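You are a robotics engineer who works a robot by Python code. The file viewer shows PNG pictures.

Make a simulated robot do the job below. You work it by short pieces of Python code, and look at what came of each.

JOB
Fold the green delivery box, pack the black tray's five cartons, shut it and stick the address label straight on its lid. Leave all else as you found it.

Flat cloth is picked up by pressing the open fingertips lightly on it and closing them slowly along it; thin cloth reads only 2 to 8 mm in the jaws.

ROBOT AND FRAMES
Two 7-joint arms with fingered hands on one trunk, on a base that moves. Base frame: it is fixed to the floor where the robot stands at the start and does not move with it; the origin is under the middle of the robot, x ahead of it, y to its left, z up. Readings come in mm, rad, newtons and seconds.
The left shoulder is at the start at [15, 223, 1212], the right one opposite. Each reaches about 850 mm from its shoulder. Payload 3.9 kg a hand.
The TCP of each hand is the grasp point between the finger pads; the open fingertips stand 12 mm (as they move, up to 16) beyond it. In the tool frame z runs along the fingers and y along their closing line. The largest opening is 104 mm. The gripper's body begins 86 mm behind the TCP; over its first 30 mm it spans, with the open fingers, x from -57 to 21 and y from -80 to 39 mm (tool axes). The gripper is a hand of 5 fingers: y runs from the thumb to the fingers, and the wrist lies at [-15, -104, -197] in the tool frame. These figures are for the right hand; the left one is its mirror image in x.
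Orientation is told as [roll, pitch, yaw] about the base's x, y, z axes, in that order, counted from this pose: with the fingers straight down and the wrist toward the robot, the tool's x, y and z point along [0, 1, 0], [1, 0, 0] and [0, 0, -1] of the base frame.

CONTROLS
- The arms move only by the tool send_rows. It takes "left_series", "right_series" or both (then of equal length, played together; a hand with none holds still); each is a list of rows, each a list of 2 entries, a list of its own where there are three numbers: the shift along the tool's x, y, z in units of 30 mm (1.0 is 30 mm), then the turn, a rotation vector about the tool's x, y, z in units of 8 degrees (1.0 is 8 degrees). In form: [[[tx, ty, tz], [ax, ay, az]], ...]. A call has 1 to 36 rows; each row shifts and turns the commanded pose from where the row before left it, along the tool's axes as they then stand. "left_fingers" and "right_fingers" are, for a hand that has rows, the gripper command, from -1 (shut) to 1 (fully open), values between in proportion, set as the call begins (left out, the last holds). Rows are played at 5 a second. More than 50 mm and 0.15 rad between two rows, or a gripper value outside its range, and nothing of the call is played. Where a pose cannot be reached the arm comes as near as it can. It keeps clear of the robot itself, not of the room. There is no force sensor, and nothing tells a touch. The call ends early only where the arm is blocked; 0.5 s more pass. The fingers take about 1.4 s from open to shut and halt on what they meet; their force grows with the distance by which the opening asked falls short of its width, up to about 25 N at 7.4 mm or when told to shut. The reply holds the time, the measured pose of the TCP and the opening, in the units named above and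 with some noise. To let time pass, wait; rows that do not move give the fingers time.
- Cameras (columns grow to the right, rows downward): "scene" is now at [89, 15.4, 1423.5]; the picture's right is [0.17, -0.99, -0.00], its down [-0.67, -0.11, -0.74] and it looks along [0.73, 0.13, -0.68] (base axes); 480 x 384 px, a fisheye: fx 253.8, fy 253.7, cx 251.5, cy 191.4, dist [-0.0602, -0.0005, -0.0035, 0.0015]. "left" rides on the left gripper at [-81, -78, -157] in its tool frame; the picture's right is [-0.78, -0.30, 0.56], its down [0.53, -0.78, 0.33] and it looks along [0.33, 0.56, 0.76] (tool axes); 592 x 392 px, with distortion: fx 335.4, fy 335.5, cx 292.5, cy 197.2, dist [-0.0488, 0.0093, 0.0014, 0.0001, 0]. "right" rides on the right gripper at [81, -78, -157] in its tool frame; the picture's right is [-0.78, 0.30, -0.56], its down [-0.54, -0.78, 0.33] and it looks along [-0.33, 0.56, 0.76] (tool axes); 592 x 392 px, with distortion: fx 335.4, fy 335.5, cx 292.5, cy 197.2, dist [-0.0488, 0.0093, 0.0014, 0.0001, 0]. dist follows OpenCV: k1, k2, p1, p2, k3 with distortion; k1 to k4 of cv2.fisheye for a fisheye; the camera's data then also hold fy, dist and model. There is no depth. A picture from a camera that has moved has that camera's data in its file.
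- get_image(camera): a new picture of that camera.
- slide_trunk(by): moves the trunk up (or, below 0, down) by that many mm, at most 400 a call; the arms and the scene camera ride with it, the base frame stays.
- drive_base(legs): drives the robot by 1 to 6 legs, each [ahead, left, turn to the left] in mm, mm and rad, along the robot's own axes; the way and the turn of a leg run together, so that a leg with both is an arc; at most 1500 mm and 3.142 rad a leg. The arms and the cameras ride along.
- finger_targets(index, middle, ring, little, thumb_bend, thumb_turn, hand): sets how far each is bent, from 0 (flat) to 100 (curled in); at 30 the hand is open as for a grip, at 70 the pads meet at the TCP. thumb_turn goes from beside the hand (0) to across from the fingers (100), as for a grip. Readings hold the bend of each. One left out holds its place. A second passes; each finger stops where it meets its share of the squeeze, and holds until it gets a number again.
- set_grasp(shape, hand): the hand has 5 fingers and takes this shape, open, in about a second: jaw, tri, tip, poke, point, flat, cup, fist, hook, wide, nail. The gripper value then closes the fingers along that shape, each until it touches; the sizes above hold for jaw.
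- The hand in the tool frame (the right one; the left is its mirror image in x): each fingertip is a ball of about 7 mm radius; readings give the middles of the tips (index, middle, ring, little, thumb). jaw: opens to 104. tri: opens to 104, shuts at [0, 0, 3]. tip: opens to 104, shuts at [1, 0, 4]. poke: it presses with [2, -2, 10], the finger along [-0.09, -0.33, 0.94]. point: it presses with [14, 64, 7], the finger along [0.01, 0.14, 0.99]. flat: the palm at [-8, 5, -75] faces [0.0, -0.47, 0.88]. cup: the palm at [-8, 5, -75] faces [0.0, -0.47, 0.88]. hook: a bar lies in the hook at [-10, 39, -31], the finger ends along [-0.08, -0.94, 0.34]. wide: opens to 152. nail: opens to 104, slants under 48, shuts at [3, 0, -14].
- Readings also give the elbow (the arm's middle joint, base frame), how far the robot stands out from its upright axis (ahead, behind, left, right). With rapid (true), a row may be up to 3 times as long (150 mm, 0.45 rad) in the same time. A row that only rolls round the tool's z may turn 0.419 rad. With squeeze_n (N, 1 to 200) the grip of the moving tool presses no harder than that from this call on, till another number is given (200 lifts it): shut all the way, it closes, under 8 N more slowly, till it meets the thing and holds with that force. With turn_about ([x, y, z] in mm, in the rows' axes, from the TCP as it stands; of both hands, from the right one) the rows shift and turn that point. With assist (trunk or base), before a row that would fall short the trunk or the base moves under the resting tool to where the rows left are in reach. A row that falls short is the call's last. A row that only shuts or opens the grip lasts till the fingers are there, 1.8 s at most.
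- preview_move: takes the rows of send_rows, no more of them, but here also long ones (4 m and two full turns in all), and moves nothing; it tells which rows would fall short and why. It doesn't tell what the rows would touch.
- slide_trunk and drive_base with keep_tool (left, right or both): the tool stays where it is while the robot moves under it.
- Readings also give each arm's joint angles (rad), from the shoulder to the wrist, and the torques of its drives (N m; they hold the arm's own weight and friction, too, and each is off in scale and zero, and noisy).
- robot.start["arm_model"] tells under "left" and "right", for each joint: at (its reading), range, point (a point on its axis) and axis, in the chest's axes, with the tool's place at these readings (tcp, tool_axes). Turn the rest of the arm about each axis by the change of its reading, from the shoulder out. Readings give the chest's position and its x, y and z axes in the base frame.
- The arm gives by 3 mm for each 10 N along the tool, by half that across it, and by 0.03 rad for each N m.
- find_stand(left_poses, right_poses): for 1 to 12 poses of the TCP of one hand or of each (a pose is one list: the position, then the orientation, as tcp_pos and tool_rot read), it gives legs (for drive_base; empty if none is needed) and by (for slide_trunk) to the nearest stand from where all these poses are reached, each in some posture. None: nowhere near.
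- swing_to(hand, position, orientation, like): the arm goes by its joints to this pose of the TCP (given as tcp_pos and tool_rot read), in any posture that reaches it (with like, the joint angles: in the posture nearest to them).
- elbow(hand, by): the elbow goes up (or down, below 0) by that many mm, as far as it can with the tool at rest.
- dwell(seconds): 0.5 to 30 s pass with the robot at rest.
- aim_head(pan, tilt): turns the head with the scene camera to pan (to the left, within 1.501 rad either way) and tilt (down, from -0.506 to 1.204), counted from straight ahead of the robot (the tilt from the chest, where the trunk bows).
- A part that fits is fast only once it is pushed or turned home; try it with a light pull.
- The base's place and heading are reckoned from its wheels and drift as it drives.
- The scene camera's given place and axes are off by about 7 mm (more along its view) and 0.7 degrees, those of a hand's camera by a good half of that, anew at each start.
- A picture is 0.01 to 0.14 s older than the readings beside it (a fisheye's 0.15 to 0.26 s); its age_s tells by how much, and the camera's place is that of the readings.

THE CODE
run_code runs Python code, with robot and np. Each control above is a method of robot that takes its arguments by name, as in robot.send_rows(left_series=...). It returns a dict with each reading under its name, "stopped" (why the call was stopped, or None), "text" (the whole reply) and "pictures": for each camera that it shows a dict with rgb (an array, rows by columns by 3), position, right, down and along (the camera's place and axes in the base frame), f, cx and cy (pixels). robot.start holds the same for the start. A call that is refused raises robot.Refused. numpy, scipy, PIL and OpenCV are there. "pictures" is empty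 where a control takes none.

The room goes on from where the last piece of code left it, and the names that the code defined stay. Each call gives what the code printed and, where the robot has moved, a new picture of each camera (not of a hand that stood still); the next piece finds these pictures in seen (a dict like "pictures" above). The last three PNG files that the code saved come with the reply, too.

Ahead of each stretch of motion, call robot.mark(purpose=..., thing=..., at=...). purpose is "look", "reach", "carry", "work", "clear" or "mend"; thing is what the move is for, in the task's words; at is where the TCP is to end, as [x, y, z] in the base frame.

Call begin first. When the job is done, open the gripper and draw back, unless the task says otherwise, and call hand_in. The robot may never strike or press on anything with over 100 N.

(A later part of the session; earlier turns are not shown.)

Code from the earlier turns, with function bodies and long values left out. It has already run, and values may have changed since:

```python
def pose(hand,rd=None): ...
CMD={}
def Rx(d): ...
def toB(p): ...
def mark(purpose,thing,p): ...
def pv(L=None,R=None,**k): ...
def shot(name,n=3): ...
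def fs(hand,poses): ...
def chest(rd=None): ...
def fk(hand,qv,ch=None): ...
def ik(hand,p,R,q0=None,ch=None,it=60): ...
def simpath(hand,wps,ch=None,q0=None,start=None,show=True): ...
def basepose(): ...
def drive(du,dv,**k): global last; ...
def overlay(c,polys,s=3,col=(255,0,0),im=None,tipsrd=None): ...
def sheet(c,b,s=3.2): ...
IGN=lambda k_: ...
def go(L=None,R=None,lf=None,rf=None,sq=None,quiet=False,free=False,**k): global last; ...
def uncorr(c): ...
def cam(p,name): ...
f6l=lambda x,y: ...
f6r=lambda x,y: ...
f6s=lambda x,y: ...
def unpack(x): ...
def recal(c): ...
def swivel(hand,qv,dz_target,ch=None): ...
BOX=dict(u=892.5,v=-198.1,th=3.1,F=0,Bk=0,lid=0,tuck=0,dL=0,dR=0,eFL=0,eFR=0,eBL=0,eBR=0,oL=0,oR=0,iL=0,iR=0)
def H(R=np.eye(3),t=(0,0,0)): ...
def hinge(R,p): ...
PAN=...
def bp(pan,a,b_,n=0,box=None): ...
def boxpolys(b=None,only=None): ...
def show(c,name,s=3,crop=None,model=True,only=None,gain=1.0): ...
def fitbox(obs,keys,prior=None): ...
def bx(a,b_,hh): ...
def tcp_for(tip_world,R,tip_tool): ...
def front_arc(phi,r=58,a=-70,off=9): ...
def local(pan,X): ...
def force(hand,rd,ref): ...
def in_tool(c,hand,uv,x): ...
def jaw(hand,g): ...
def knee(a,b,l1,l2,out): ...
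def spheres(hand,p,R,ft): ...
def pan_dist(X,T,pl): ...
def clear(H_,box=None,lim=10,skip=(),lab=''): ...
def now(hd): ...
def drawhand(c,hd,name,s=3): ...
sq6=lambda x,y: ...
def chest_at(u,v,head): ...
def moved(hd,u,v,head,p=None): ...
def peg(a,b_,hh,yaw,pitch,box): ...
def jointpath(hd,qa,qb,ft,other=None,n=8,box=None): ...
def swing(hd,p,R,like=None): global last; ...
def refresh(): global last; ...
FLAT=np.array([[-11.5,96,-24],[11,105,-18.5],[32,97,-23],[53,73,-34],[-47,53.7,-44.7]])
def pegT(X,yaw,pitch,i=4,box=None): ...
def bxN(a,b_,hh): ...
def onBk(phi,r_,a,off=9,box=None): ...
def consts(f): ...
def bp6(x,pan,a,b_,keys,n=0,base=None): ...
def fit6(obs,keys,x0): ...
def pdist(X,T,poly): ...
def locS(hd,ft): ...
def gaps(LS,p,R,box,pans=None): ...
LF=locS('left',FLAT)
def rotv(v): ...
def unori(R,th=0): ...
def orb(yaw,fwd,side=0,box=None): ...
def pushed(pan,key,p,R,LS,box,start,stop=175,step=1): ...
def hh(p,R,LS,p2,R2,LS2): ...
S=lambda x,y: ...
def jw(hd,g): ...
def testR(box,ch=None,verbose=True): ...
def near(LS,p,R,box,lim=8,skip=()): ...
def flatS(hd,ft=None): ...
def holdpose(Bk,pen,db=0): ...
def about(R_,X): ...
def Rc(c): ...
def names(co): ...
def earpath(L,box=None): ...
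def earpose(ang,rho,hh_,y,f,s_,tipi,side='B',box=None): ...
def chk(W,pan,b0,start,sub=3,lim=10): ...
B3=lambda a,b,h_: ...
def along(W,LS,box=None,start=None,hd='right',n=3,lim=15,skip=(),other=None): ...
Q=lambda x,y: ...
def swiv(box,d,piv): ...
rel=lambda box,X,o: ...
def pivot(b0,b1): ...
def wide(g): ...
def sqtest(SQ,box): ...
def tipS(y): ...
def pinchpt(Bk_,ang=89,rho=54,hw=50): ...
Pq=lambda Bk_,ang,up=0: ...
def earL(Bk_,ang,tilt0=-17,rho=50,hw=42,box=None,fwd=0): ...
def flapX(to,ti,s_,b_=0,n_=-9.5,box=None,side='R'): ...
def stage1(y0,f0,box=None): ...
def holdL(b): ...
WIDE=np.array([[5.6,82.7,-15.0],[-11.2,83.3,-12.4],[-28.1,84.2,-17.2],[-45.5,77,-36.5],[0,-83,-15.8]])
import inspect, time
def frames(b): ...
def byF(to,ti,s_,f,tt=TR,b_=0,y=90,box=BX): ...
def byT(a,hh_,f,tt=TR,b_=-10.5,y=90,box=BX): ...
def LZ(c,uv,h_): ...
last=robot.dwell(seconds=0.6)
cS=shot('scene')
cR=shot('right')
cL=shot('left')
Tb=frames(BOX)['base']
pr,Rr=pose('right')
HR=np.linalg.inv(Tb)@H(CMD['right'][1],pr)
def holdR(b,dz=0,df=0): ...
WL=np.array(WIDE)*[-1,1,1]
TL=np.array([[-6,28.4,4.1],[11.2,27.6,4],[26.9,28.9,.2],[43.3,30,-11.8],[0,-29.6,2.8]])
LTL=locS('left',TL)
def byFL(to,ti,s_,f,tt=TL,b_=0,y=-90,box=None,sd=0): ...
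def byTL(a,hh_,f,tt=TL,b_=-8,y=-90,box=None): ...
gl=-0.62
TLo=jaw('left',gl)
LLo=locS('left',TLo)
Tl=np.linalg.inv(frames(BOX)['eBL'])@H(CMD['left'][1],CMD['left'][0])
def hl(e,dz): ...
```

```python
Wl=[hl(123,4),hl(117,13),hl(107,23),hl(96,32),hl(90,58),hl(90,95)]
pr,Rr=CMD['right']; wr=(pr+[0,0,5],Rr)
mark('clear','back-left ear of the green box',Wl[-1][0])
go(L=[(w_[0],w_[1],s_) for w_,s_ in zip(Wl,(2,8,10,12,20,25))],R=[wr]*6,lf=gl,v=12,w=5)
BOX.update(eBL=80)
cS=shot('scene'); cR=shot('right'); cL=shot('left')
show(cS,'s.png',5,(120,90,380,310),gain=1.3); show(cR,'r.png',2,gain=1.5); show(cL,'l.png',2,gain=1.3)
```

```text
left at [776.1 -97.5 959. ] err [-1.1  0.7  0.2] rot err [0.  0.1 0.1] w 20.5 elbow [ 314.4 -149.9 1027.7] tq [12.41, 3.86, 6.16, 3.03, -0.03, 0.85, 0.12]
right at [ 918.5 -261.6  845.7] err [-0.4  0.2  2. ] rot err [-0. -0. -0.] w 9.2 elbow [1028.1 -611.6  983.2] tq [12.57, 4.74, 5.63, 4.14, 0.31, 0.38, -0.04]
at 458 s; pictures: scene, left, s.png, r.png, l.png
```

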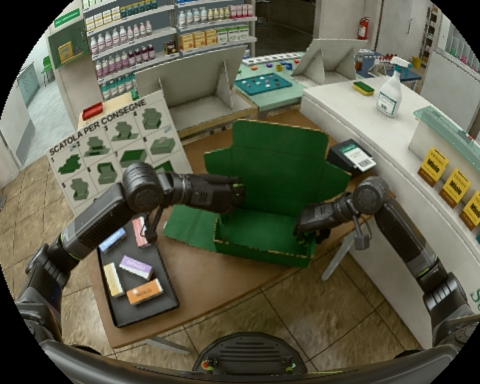

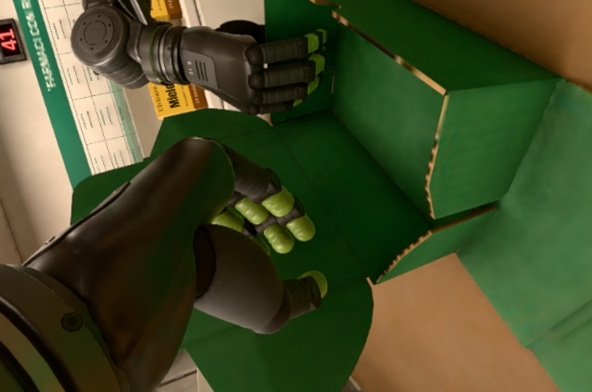

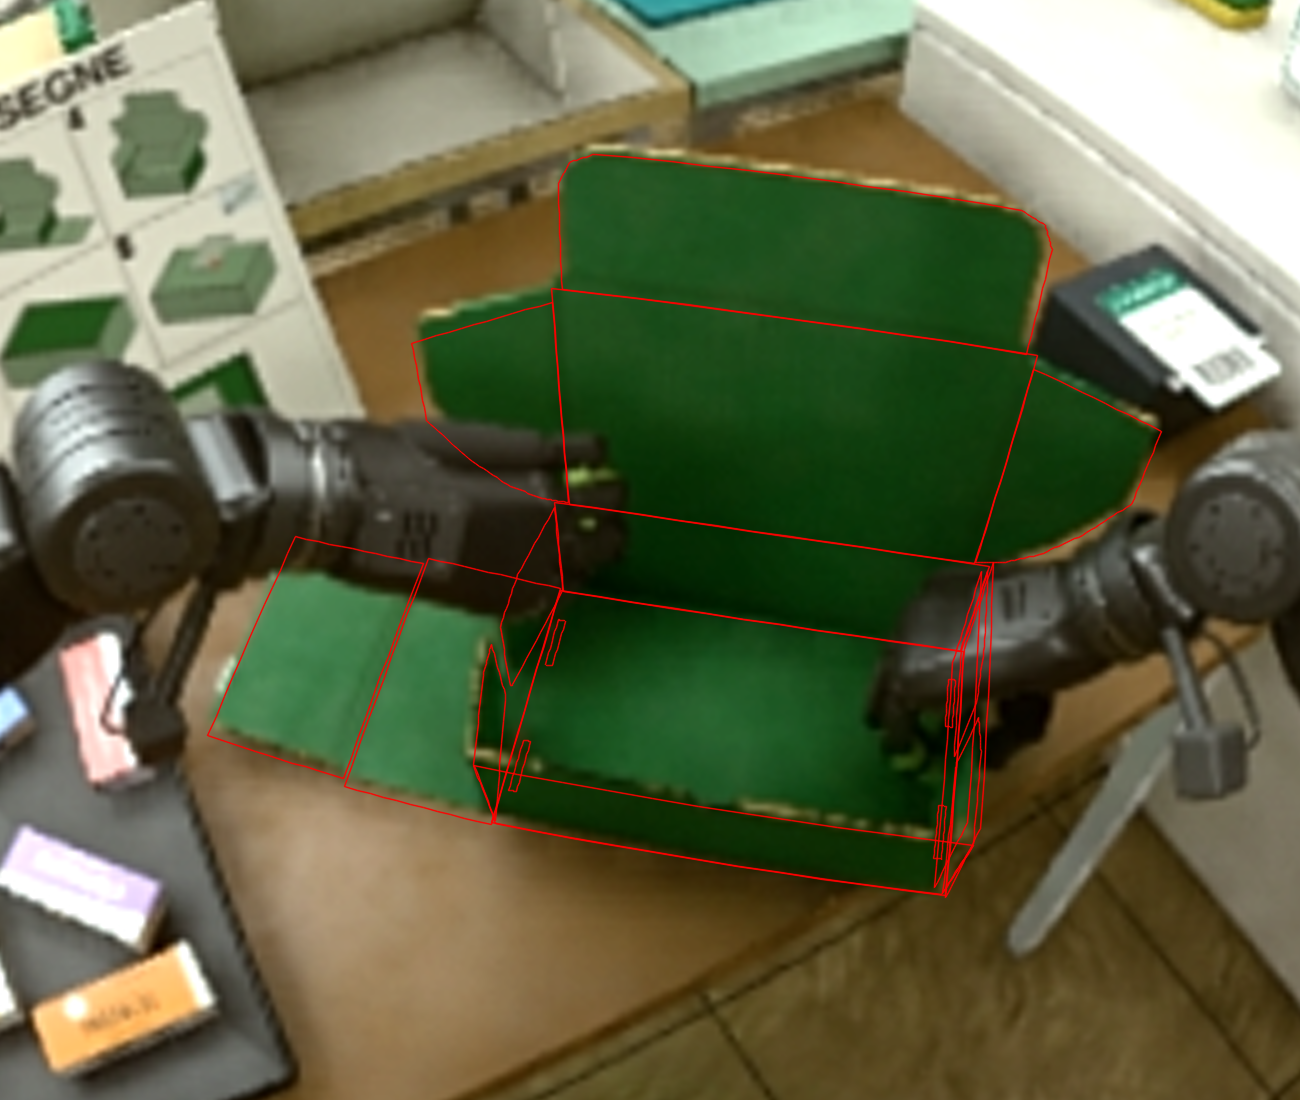

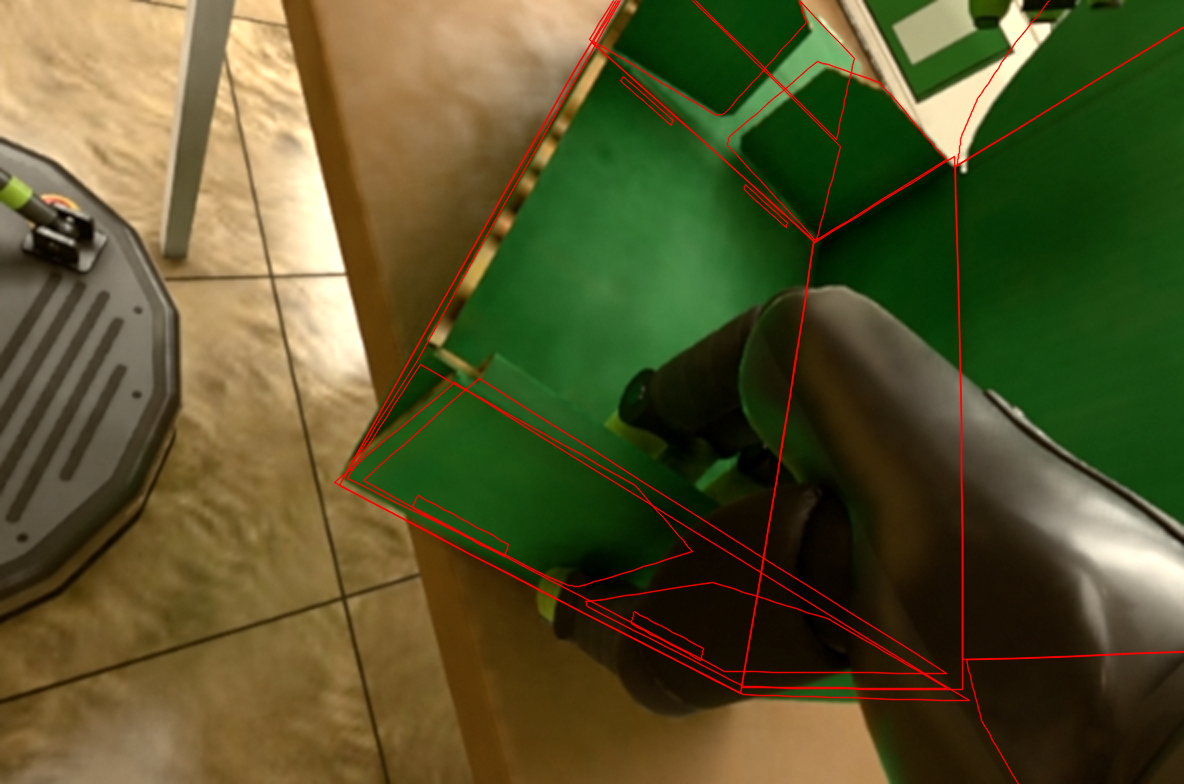

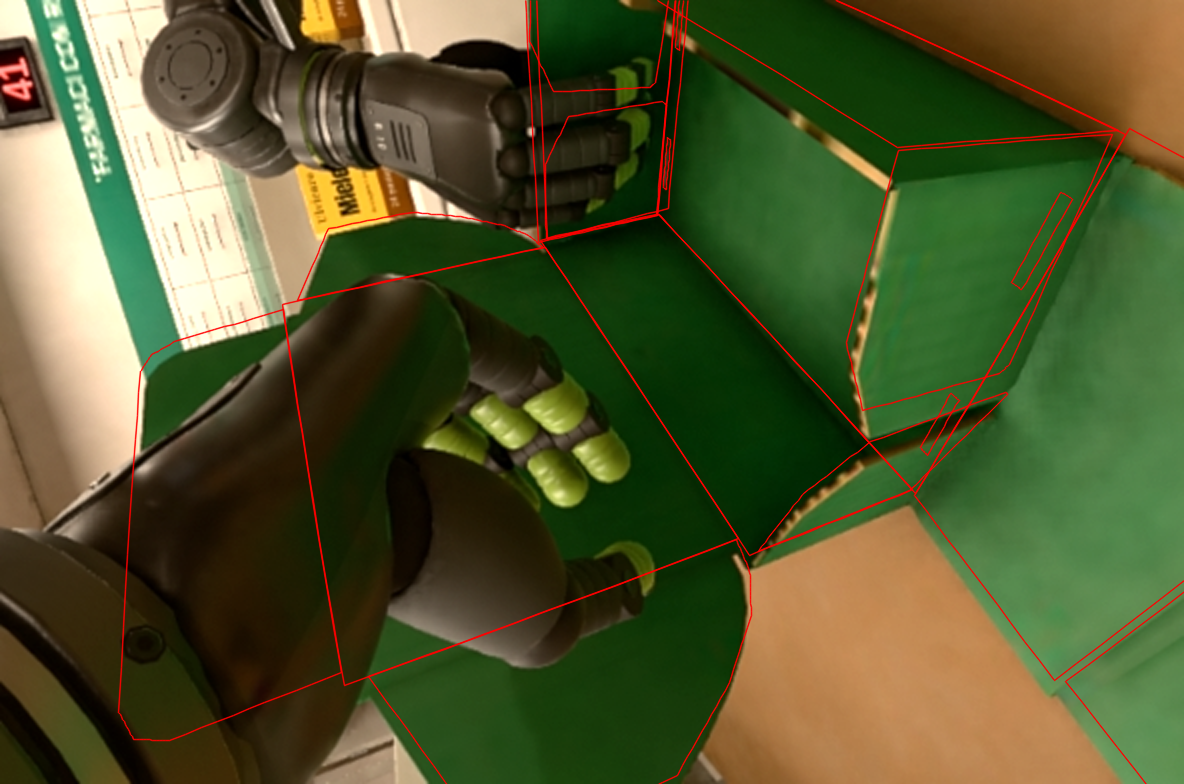

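```python
BOX.update(dL=5)
fitbox([(cL,'F',-114.5,-152,Q(893,188)),(cL,'base',-116.5,76,Q(912,503)),(cL,'Bk',-114.5,153,Q(750,566)),(cL,'oL',-194,77.4,Q(1051,695)),(cL,'base',-116.5,-77,Q(1121,152)),(cL,'dR',174,270.4,Q(330,230)),
 (cS,'dL',-174,270.4,S(418,316)),(cS,'dR',174,270.4,S(1157,422)),(cS,'base',116.5,-76,S(936,890)),(cS,'F',-114.5,-152,S(470,752)),(cS,'iL',-278,-70.5,S(211,728)),(cR,'oR',116.5,-77.4,Q(341,476)),(cS,'lid',-106.8,303,S(556,277)),(cS,'lid',106.8,303,S(1031,345))],['u','v','th','Bk','F','oL','dL','dR','lid'])
show(cL,'l.png',2,gain=1.6); show(cS,'s.png',5,(120,90,380,310),gain=1.3)
```

```text
{'u': 846.1, 'v': -179.7, 'th': -41.2, 'Bk': 88.1, 'F': 86.3, 'oL': 5.5, 'dL': 2.2, 'dR': 3.5, 'lid': 2.8} res [ 0.3 -0.   0.8 -0.5  0.8  0.3 -2.1 -5.7  3.4  0.3 -0.5  0.7  0.3  0.1  0.1  1.2  0.8  0.   0.3 -0.6 -0.7 -0.4  3.   0.3 -0.6 -0.3  0.5  0. ]
at 458 s; pictures: l.png, s.png
```

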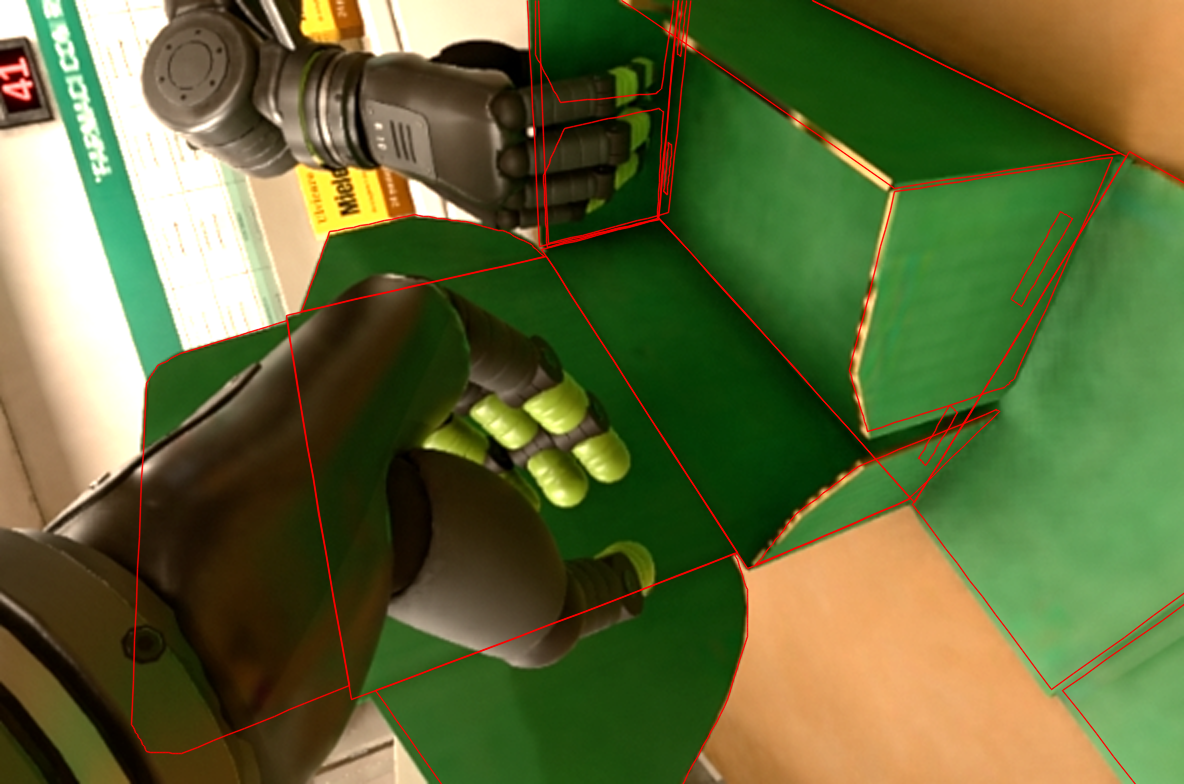

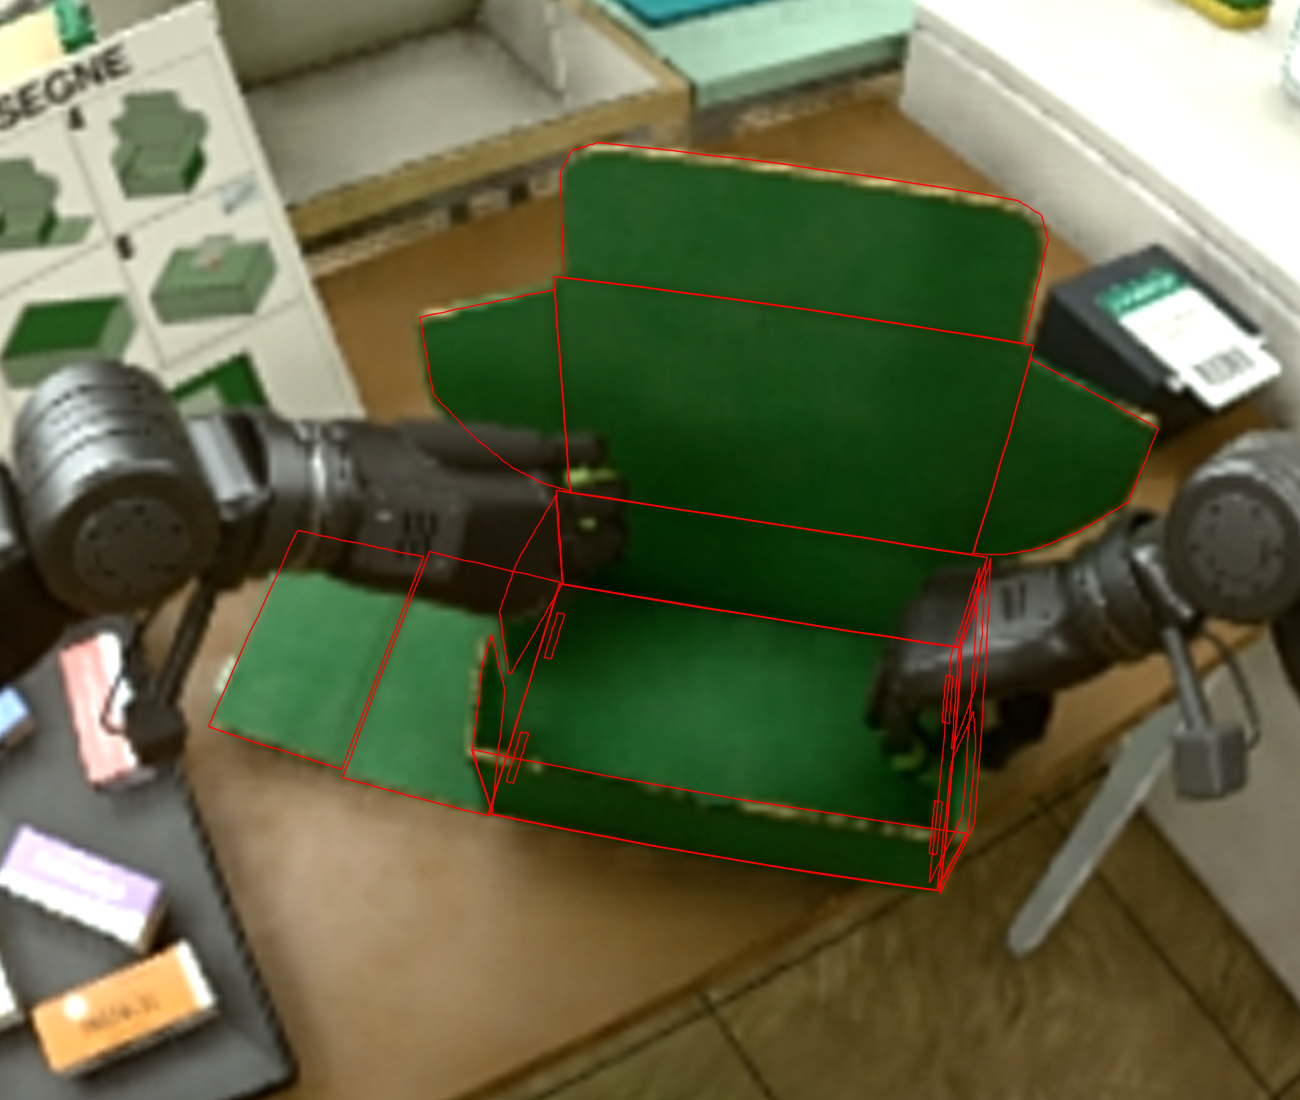

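```python
HR=np.linalg.inv(frames(BOX)['base'])@H(CMD['right'][1],CMD['right'][0]+[0,0,2]); print(HR[:3,3])
Rl=CMD['left'][1]; print(unori(Rl,BOX['th']),local('base',CMD['left'][0]))
for X in((-125,30,135),(-150,45,135),(-156,58,135),(-158,62,135),(-200,20,150)):
    p=bp('base',*X); Xs=LLo[0]@Rl.T+p; d,L_=pdist(Xs,frames(BOX)['dL'],PAN['dL']); j=np.argmin(L_[:,2]-LLo[1]); print(X,near(LLo,p,Rl,BOX,10),'deepest',LLo[2][j],L_[j].round(),(L_[j,2]-LLo[1][j]-1.5).round(1))
B2=dict(BOX,u=912,v=-195,th=-12)
FL0=np.array(FLAT); 
W1=[(tcp_for(bp('base',-305,0,50,B2),orb(-90,4,0,B2),FL0[1]),orb(-90,4,0,B2)),(tcp_for(bp('base',-290,0,9,B2),orb(-90,6,0,B2),FL0[1]),orb(-90,6,0,B2)),(tcp_for(bp('base',-258,0,8.5,B2),orb(-90,7,0,B2),FL0[1]),orb(-90,7,0,B2))]
bs=[B2,B2,dict(B2,oL=7,iL=3)]
for to,ti,s_,f in((18,14,56,12),(36,25,55,20),(54,30,55,28),(70,32,55,34)):
    w_,b=byFL(to,ti,s_,f,FL0,box=B2); W1.append(w_); bs.append(b)
for w_,b in zip(W1,bs): print(near(LF,*w_,b,30,skip=('base','oL')))
W2=[byFL(70,20,40,48,box=B2)[0],byFL(86,24,40,54,box=B2)[0],byTL(127,66,30,box=B2),byTL(126,66,-20,box=B2),byTL(126,22,0,box=B2)]
simpath('left',W1+W2,q0=last['left_joint angles']); pv(L=W1+W2); pv(R=[holdR(B2)]);
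```

```text
[108.9 -13.8  23.7]
[-98.   -4.8  51.4] [-105.5   15.9  136.8]
(-125, 30, 135) {} deepest Rtip [-105.  231.   33.] 24.9
(-150, 45, 135) {'dL': (9.7, 'Rtip')} deepest Rtip [-129.  231.   17.] 9.0
(-156, 58, 135) {'dL': (-3.6, 'Rtip')} deepest Rtip [-134.  231.    4.] -4.3
(-158, 62, 135) {'dL': (-7.6, 'Rtip')} deepest Rtip [-136.  231.    0.] -8.3
(-200, 20, 150) {} deepest Rtip [-180.  246.   40.] 31.8
{}
{'iL': (6.3, 'Mtip'), 'table': (4, 'Mtip'), 'tray': (-2, 'Ttip')}
{'iL': (-5.4, 'Md'), 'table': (3, 'Mtip'), 'tray': (5, 'Td')}
{'iL': (1.7, 'Mtip')}
{'iL': (1.7, 'Mtip')}
{'iL': (1.7, 'Mtip')}
{'dL': (26.9, 'Ltip'), 'iL': (1.7, 'Mtip')}
left [ 510.2 -120.8  846.2] err 0/0 worst 0 elbow [ 146. -221. 1130.] wrist [ 398.  -82. 1036.] q [0.26, 1.35, -0.7, 2.02, 1.77, -0.77, -0.98]
left [ 525.8 -124.2  801.6] err 0/0 worst 0 elbow [ 160. -223. 1093.] wrist [407. -84. 987.] q [0.23, 1.23, -0.74, 1.92, 1.73, -0.73, -1.05]
left [ 557.6 -130.9  799.3] err 0/0 worst 0 elbow [ 176. -218. 1070.] wrist [436. -90. 982.] q [0.29, 1.14, -0.77, 1.93, 1.63, -0.75, -0.95]
left [ 572.1 -134.   829.5] err 0/0 worst 0 elbow [ 171. -218. 1077.] wrist [ 435.  -90. 1001.] q [0.28, 1.17, -0.72, 1.97, 1.73, -0.72, -0.99]
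left [ 607.5 -141.5  861. ] err 0/0 worst 0 elbow [ 178. -218. 1065.] wrist [ 449.  -92. 1011.] q [0.28, 1.12, -0.68, 1.99, 1.83, -0.69, -1.04]
left [ 653.1 -151.2  876.7] err 0/0 worst 0 elbow [ 200. -219. 1036.] wrist [ 475.  -98. 1002.] q [0.29, 1.01, -0.67, 1.98, 1.87, -0.66, -1.08]
left [ 697.  -160.6  880.6] err 0/0 worst 0 elbow [ 228. -221. 1005.] wrist [ 508. -105.  986.] q [0.3, 0.88, -0.69, 1.93, 1.87, -0.63, -1.12]
left [ 739.1 -169.7  921. ] err 0/0 worst 0 elbow [ 257. -241.  968.] wrist [ 530. -110.  975.] q [0.25, 0.73, -0.58, 1.9, 2.05, -0.63, -1.32]
left [ 776.9 -177.7  924.1] err 0/0 worst 0 elbow [ 294. -254.  941.] wrist [ 564. -117.  956.] q [0.25, 0.58, -0.58, 1.82, 2.08, -0.65, -1.43]
left [ 809.8 -181.5  905.2] err 0/0 worst 0 elbow [ 327. -159. 1011.] wrist [ 628. -128. 1024.] q [0.72, 0.67, -1.06, 1.88, 1.4, -0.55, -0.52]
left [ 815.2 -182.6  880.5] err 0/0 worst 0 elbow [ 489. -122. 1076.] wrist [ 788. -162. 1102.] q [1.14, 0.27, -1.33, 1.59, 1.15, -1.39, -0.02]
left [ 816.  -182.8  846.8] err 0/0 worst 0 elbow [ 414. -133. 1032.] wrist [ 717. -146. 1044.] q [0.94, 0.46, -1.26, 1.72, 1.08, -1.0, -0.13]
40 rows: ['every row is in reach']
6 rows: ['every row is in reach']
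at 458 s; pictures: scene
```

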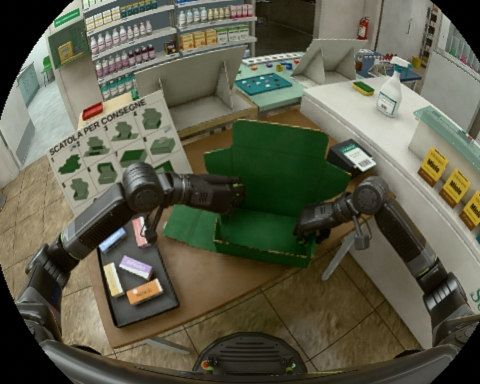

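```python
Wn=[(bp('base',-165,38,137),Rl),(bp('base',-184,73,138),Rl,12),(bp('base',-215,25,150),Rl)]
along(Wn,LLo,hd='left',n=1,lim=25)
mark('work','left dust flap of the lid',Wn[1][0])
go(L=Wn,v=22)
B2=dict(BOX,u=924,v=-195,th=-12)
Rh=orb(-90,0,0,B2); ph=tcp_for(bp('base',-305,0,75,B2),Rh,FL0[1])
Bm=dict(BOX,u=884,v=-187,th=-26.5)
mark('carry','green box',holdR(B2)[0])
go(R=[holdR(Bm),holdR(B2)],L=[((CMD['left'][0]+ph)/2+[-10,-15,15],orb(-94,-2,24,Bm)),(ph,Rh)],v=22,w=4.5)
last=robot.finger_targets(index=0,middle=0,ring=0,little=0,thumb_bend=10,thumb_turn=0,hand='left'); print(last['left_bend'],last['left_fingertips'],last['left_joint angles'])
BOX.update(u=B2['u'],v=B2['v'],th=B2['th'])
cS=shot('scene'); cR=shot('right'); cL=shot('left')
show(cS,'s.png',5,(120,90,380,310),gain=1.3); show(cR,'r.png',2,gain=1.5); show(cL,'l.png',2,gain=1.3)
```

```text
* [-105.   16.  137.] {} 
* [-165.   38.  137.] {'dL': (16.1, 'Rtip')} 
* [-184.   73.  138.] {'dL': (-8.3, 'Ld')} 
* [-215.   25.  150.] {} 
left at [698.6 -16.2 971.7] err [-2.2  3.1 -0.3] rot err [-0.1  0.2  0.3] w 20.3 elbow [ 252.3 -156.3 1062.7] tq [12.31, 7.17, 6.51, 1.99, 0.35, 0.83, 0.06]
left at [ 519.9 -119.4  877.5] err [-0.8  1.1 -1. ] rot err [0.2 0.  0.1] w 20.3 elbow [ 152.1 -209.5 1139. ] tq [7.14, 11.46, 5.87, 1.79, 0.3, 0.47, 0.04]
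right at [1026.8 -232.7  846.2] err [-0.9 -1.6  0.5] rot err [-0.1  0.5 -0.3] w 9.2 elbow [1047.2 -531.9 1027.4] tq [21.69, 3.91, 6.81, 4.4, 1.0, -0.05, -0.03]
[25.0, 24.0, 23.0, 25.0, 15.0, 71.0] [[-9.1, 66.3, -0.4], [10.7, 69.5, 3.4], [30.4, 69.7, -4.3], [48.1, 60.2, -21.0], [-44.5, -73.9, -12.1]] [0.454, 1.356, -0.789, 2.093, 1.665, -0.867, -0.782]
at 467 s; pictures: scene, right, left, s.png, r.png, l.png
```

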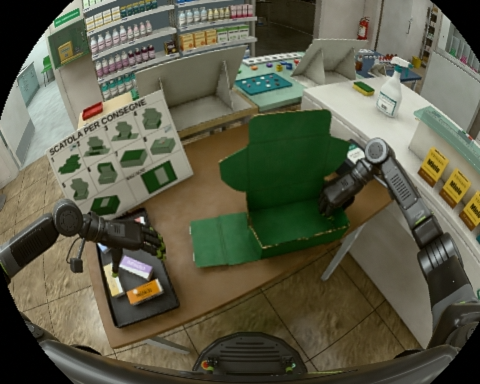

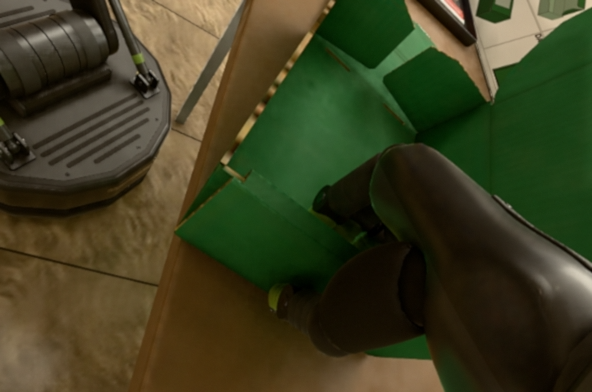

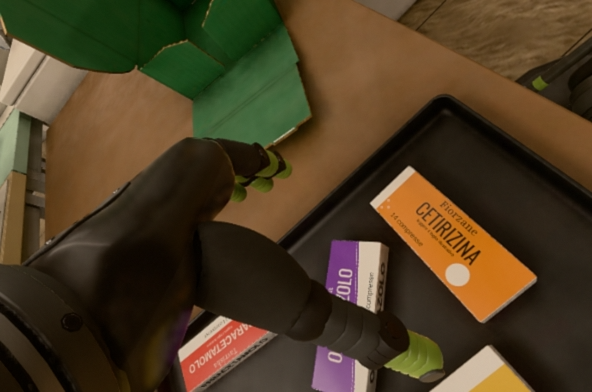

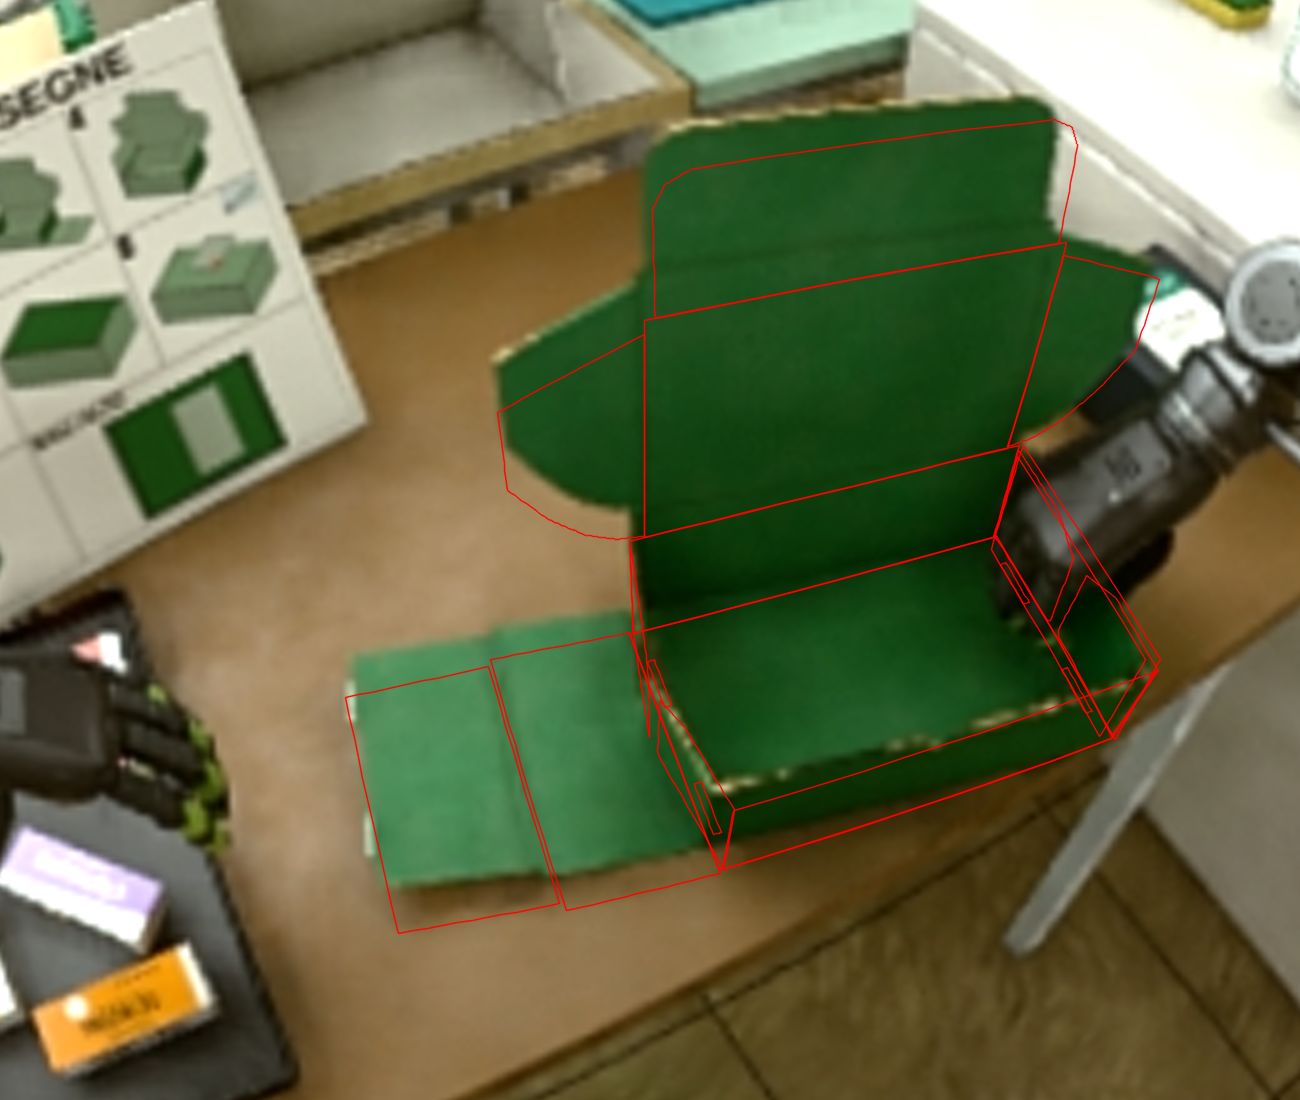

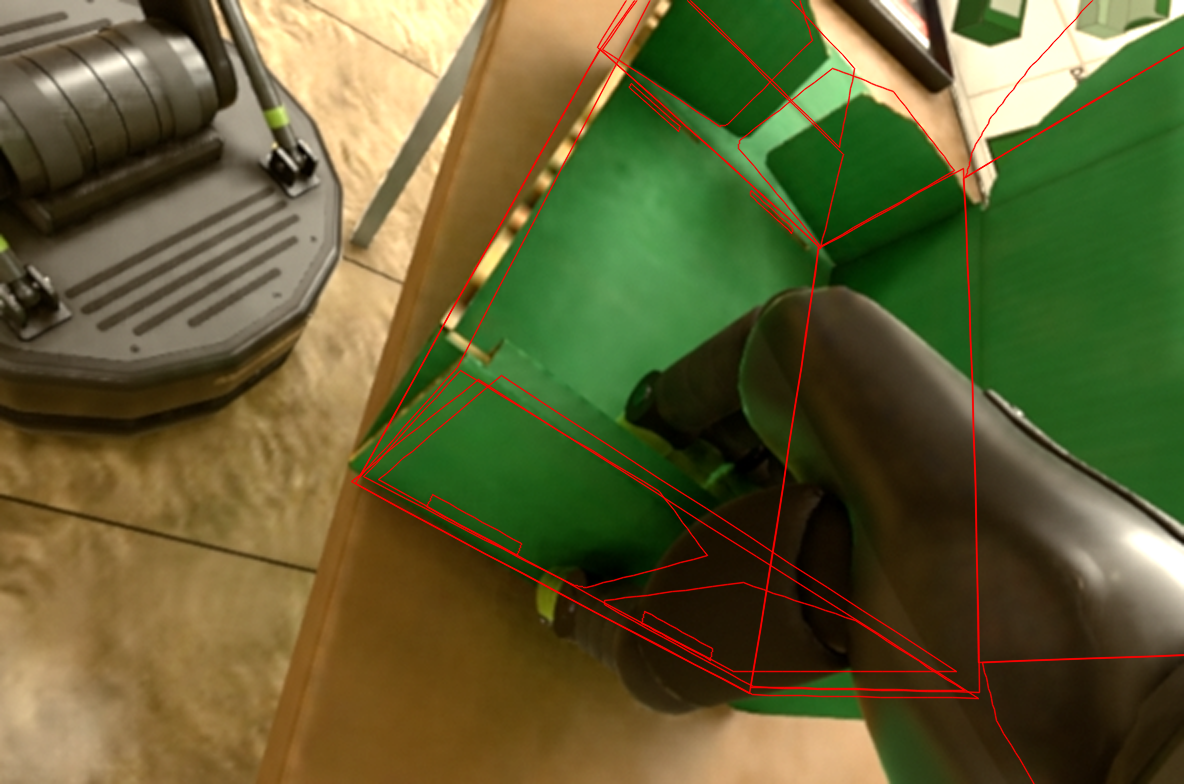

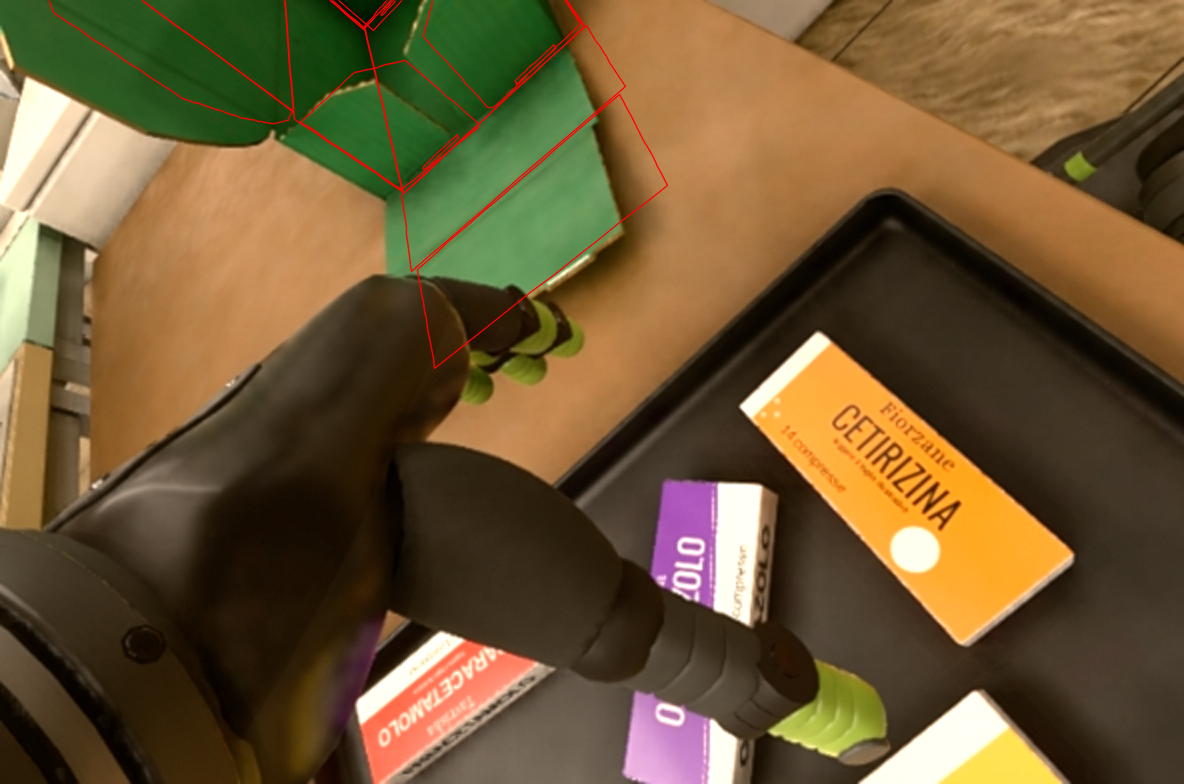

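```python
last=robot.dwell(seconds=0.5); print(last['left_bend'],last['left_fingertips'])
fitbox([(cL,'base',-116.5,76,Q(386,197)),(cL,'Bk',-114.5,153,Q(275,134)),(cL,'oL',-194,-77.4,Q(598,121)),(cL,'iL',-278,-70.5,Q(623,234)),(cS,'iL',-278,70.5,S(352,657)),(cS,'iL',-278,-70.5,S(391,885)),
 (cS,'dL',-174,270.4,S(494,360)),(cS,'F',-114.5,-152,S(716,789)),(cR,'oR',116.5,-77.4,Q(349,462)),(cR,'F',114.5,-152,Q(444,325)),(cS,'lid',-106.8,303,S(642,270)),(cS,'lid',106.8,303,S(1056,221)),(cR,'base',-116.5,76,Q(831,266))],['u','v','th','Bk','F','oL','dL','lid'])
cS=shot('scene'); cL=shot('left')
show(cL,'l.png',2,gain=1.6); show(cS,'s.png',4,(40,90,380,320),gain=1.3)
```

```text
[19.0, 10.0, 7.0, 9.0, 19.0, 55.0] [[-8.7, 73.6, -4.1], [11.0, 93.3, -7.4], [32.6, 91.1, -16.8], [51.2, 70.9, -29.9], [-64.0, -70.0, -21.2]]
{'u': 926.1, 'v': -189.9, 'th': -16.3, 'Bk': 84.6, 'F': 84.3, 'oL': 4.2, 'dL': 4.2, 'lid': -0.1} res [ 0.5  1.7  1.   0.8 -0.6 -1.3  1.  -0.2 -0.2  0.4 -2.1  0.9  1.1 -0.4 -0.2  0.4  0.3 -1.6 -0.6  1.  -0.5  0.   0.8 -0.3  1.7  2.2]
at 468 s; pictures: scene, left, l.png, s.png
```

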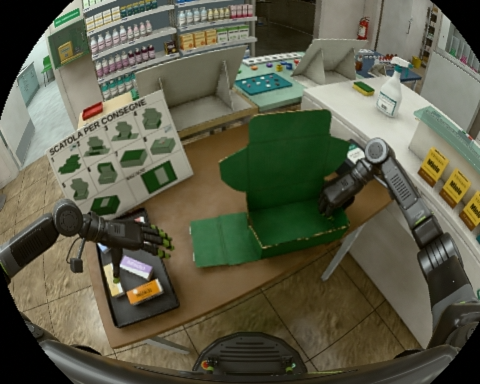

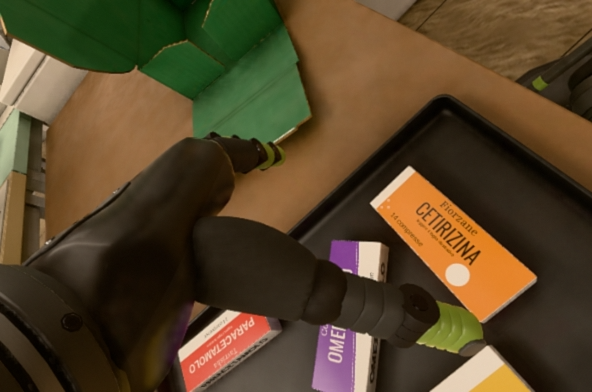

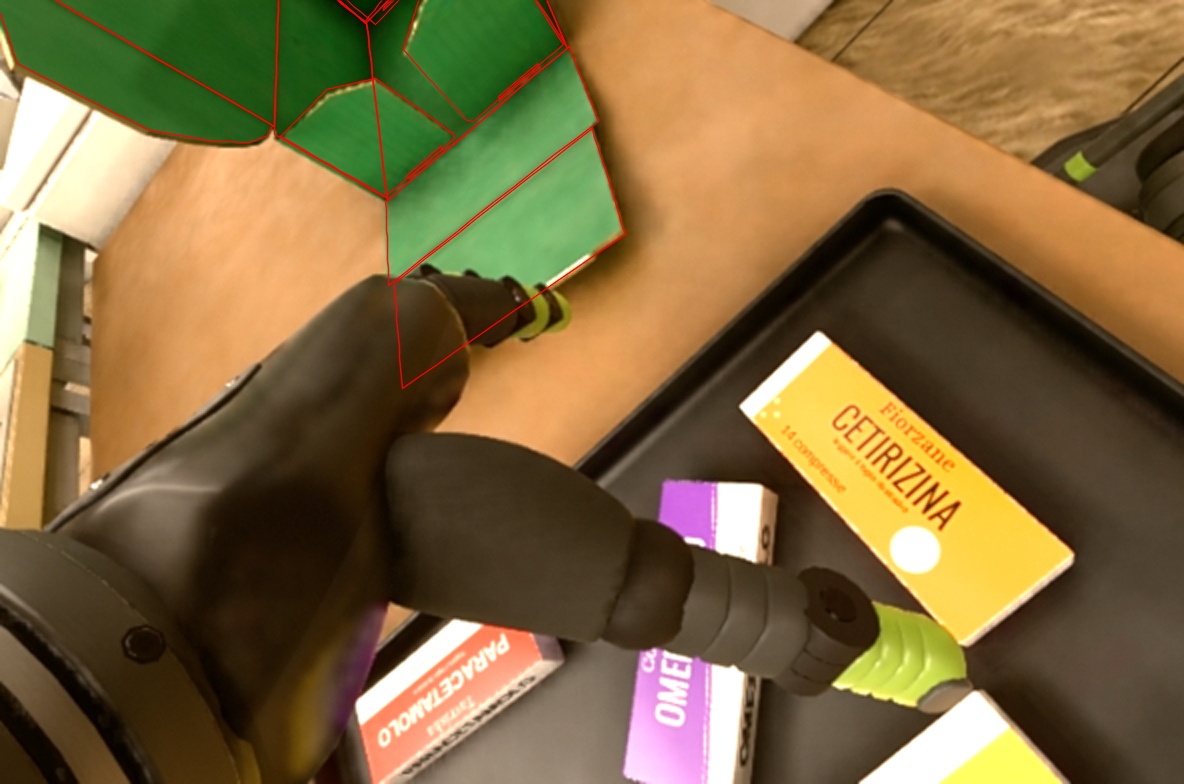

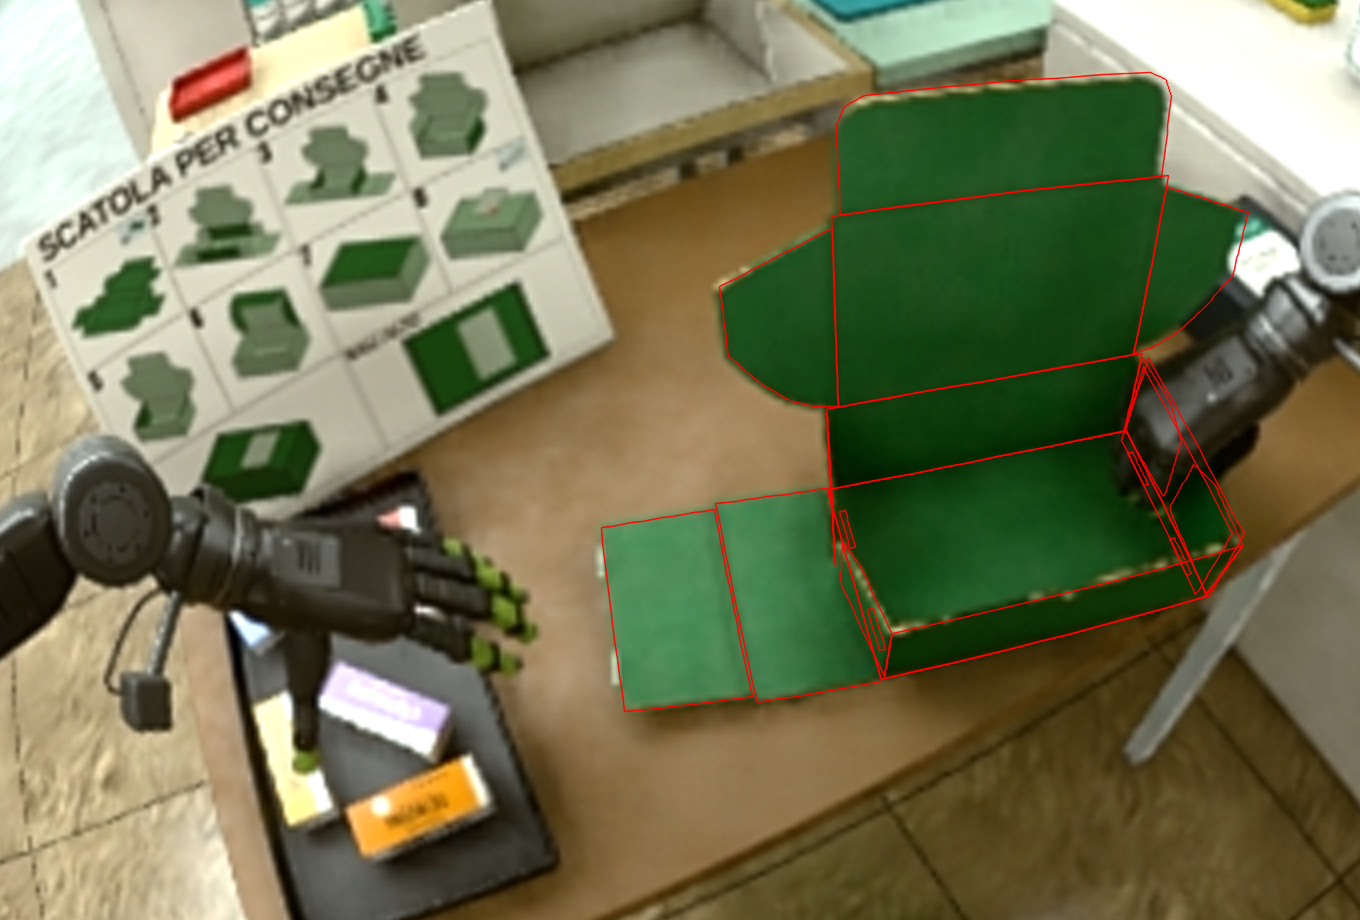

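```python
mark('reach','left side wall of the green box',CMD['left'][0])
last=robot.finger_targets(index=0,middle=0,ring=0,little=0,thumb_bend=45,thumb_turn=0,hand='left'); print(last['left_bend'],last['left_fingertips'])
cL=shot('left',1); time.sleep(0.4); cS=shot('scene'); cL2=shot('left',1)
show(cL,'l0.png',1,model=False); show(cL2,'l.png',1,model=False); show(cS,'s.png',4,(40,170,260,320),model=False,gain=1.3)
```

```text
[6.0, 0.0, 0.0, 0.0, 5.0, 29.0] [[-11.4, 88.9, -16.0], [10.6, 105.5, -19.2], [31.5, 98.8, -23.5], [53.6, 77.7, -39.0], [-91.3, -43.5, -39.3]]
at 469 s; pictures: scene, left, l0.png, l.png, s.png
```

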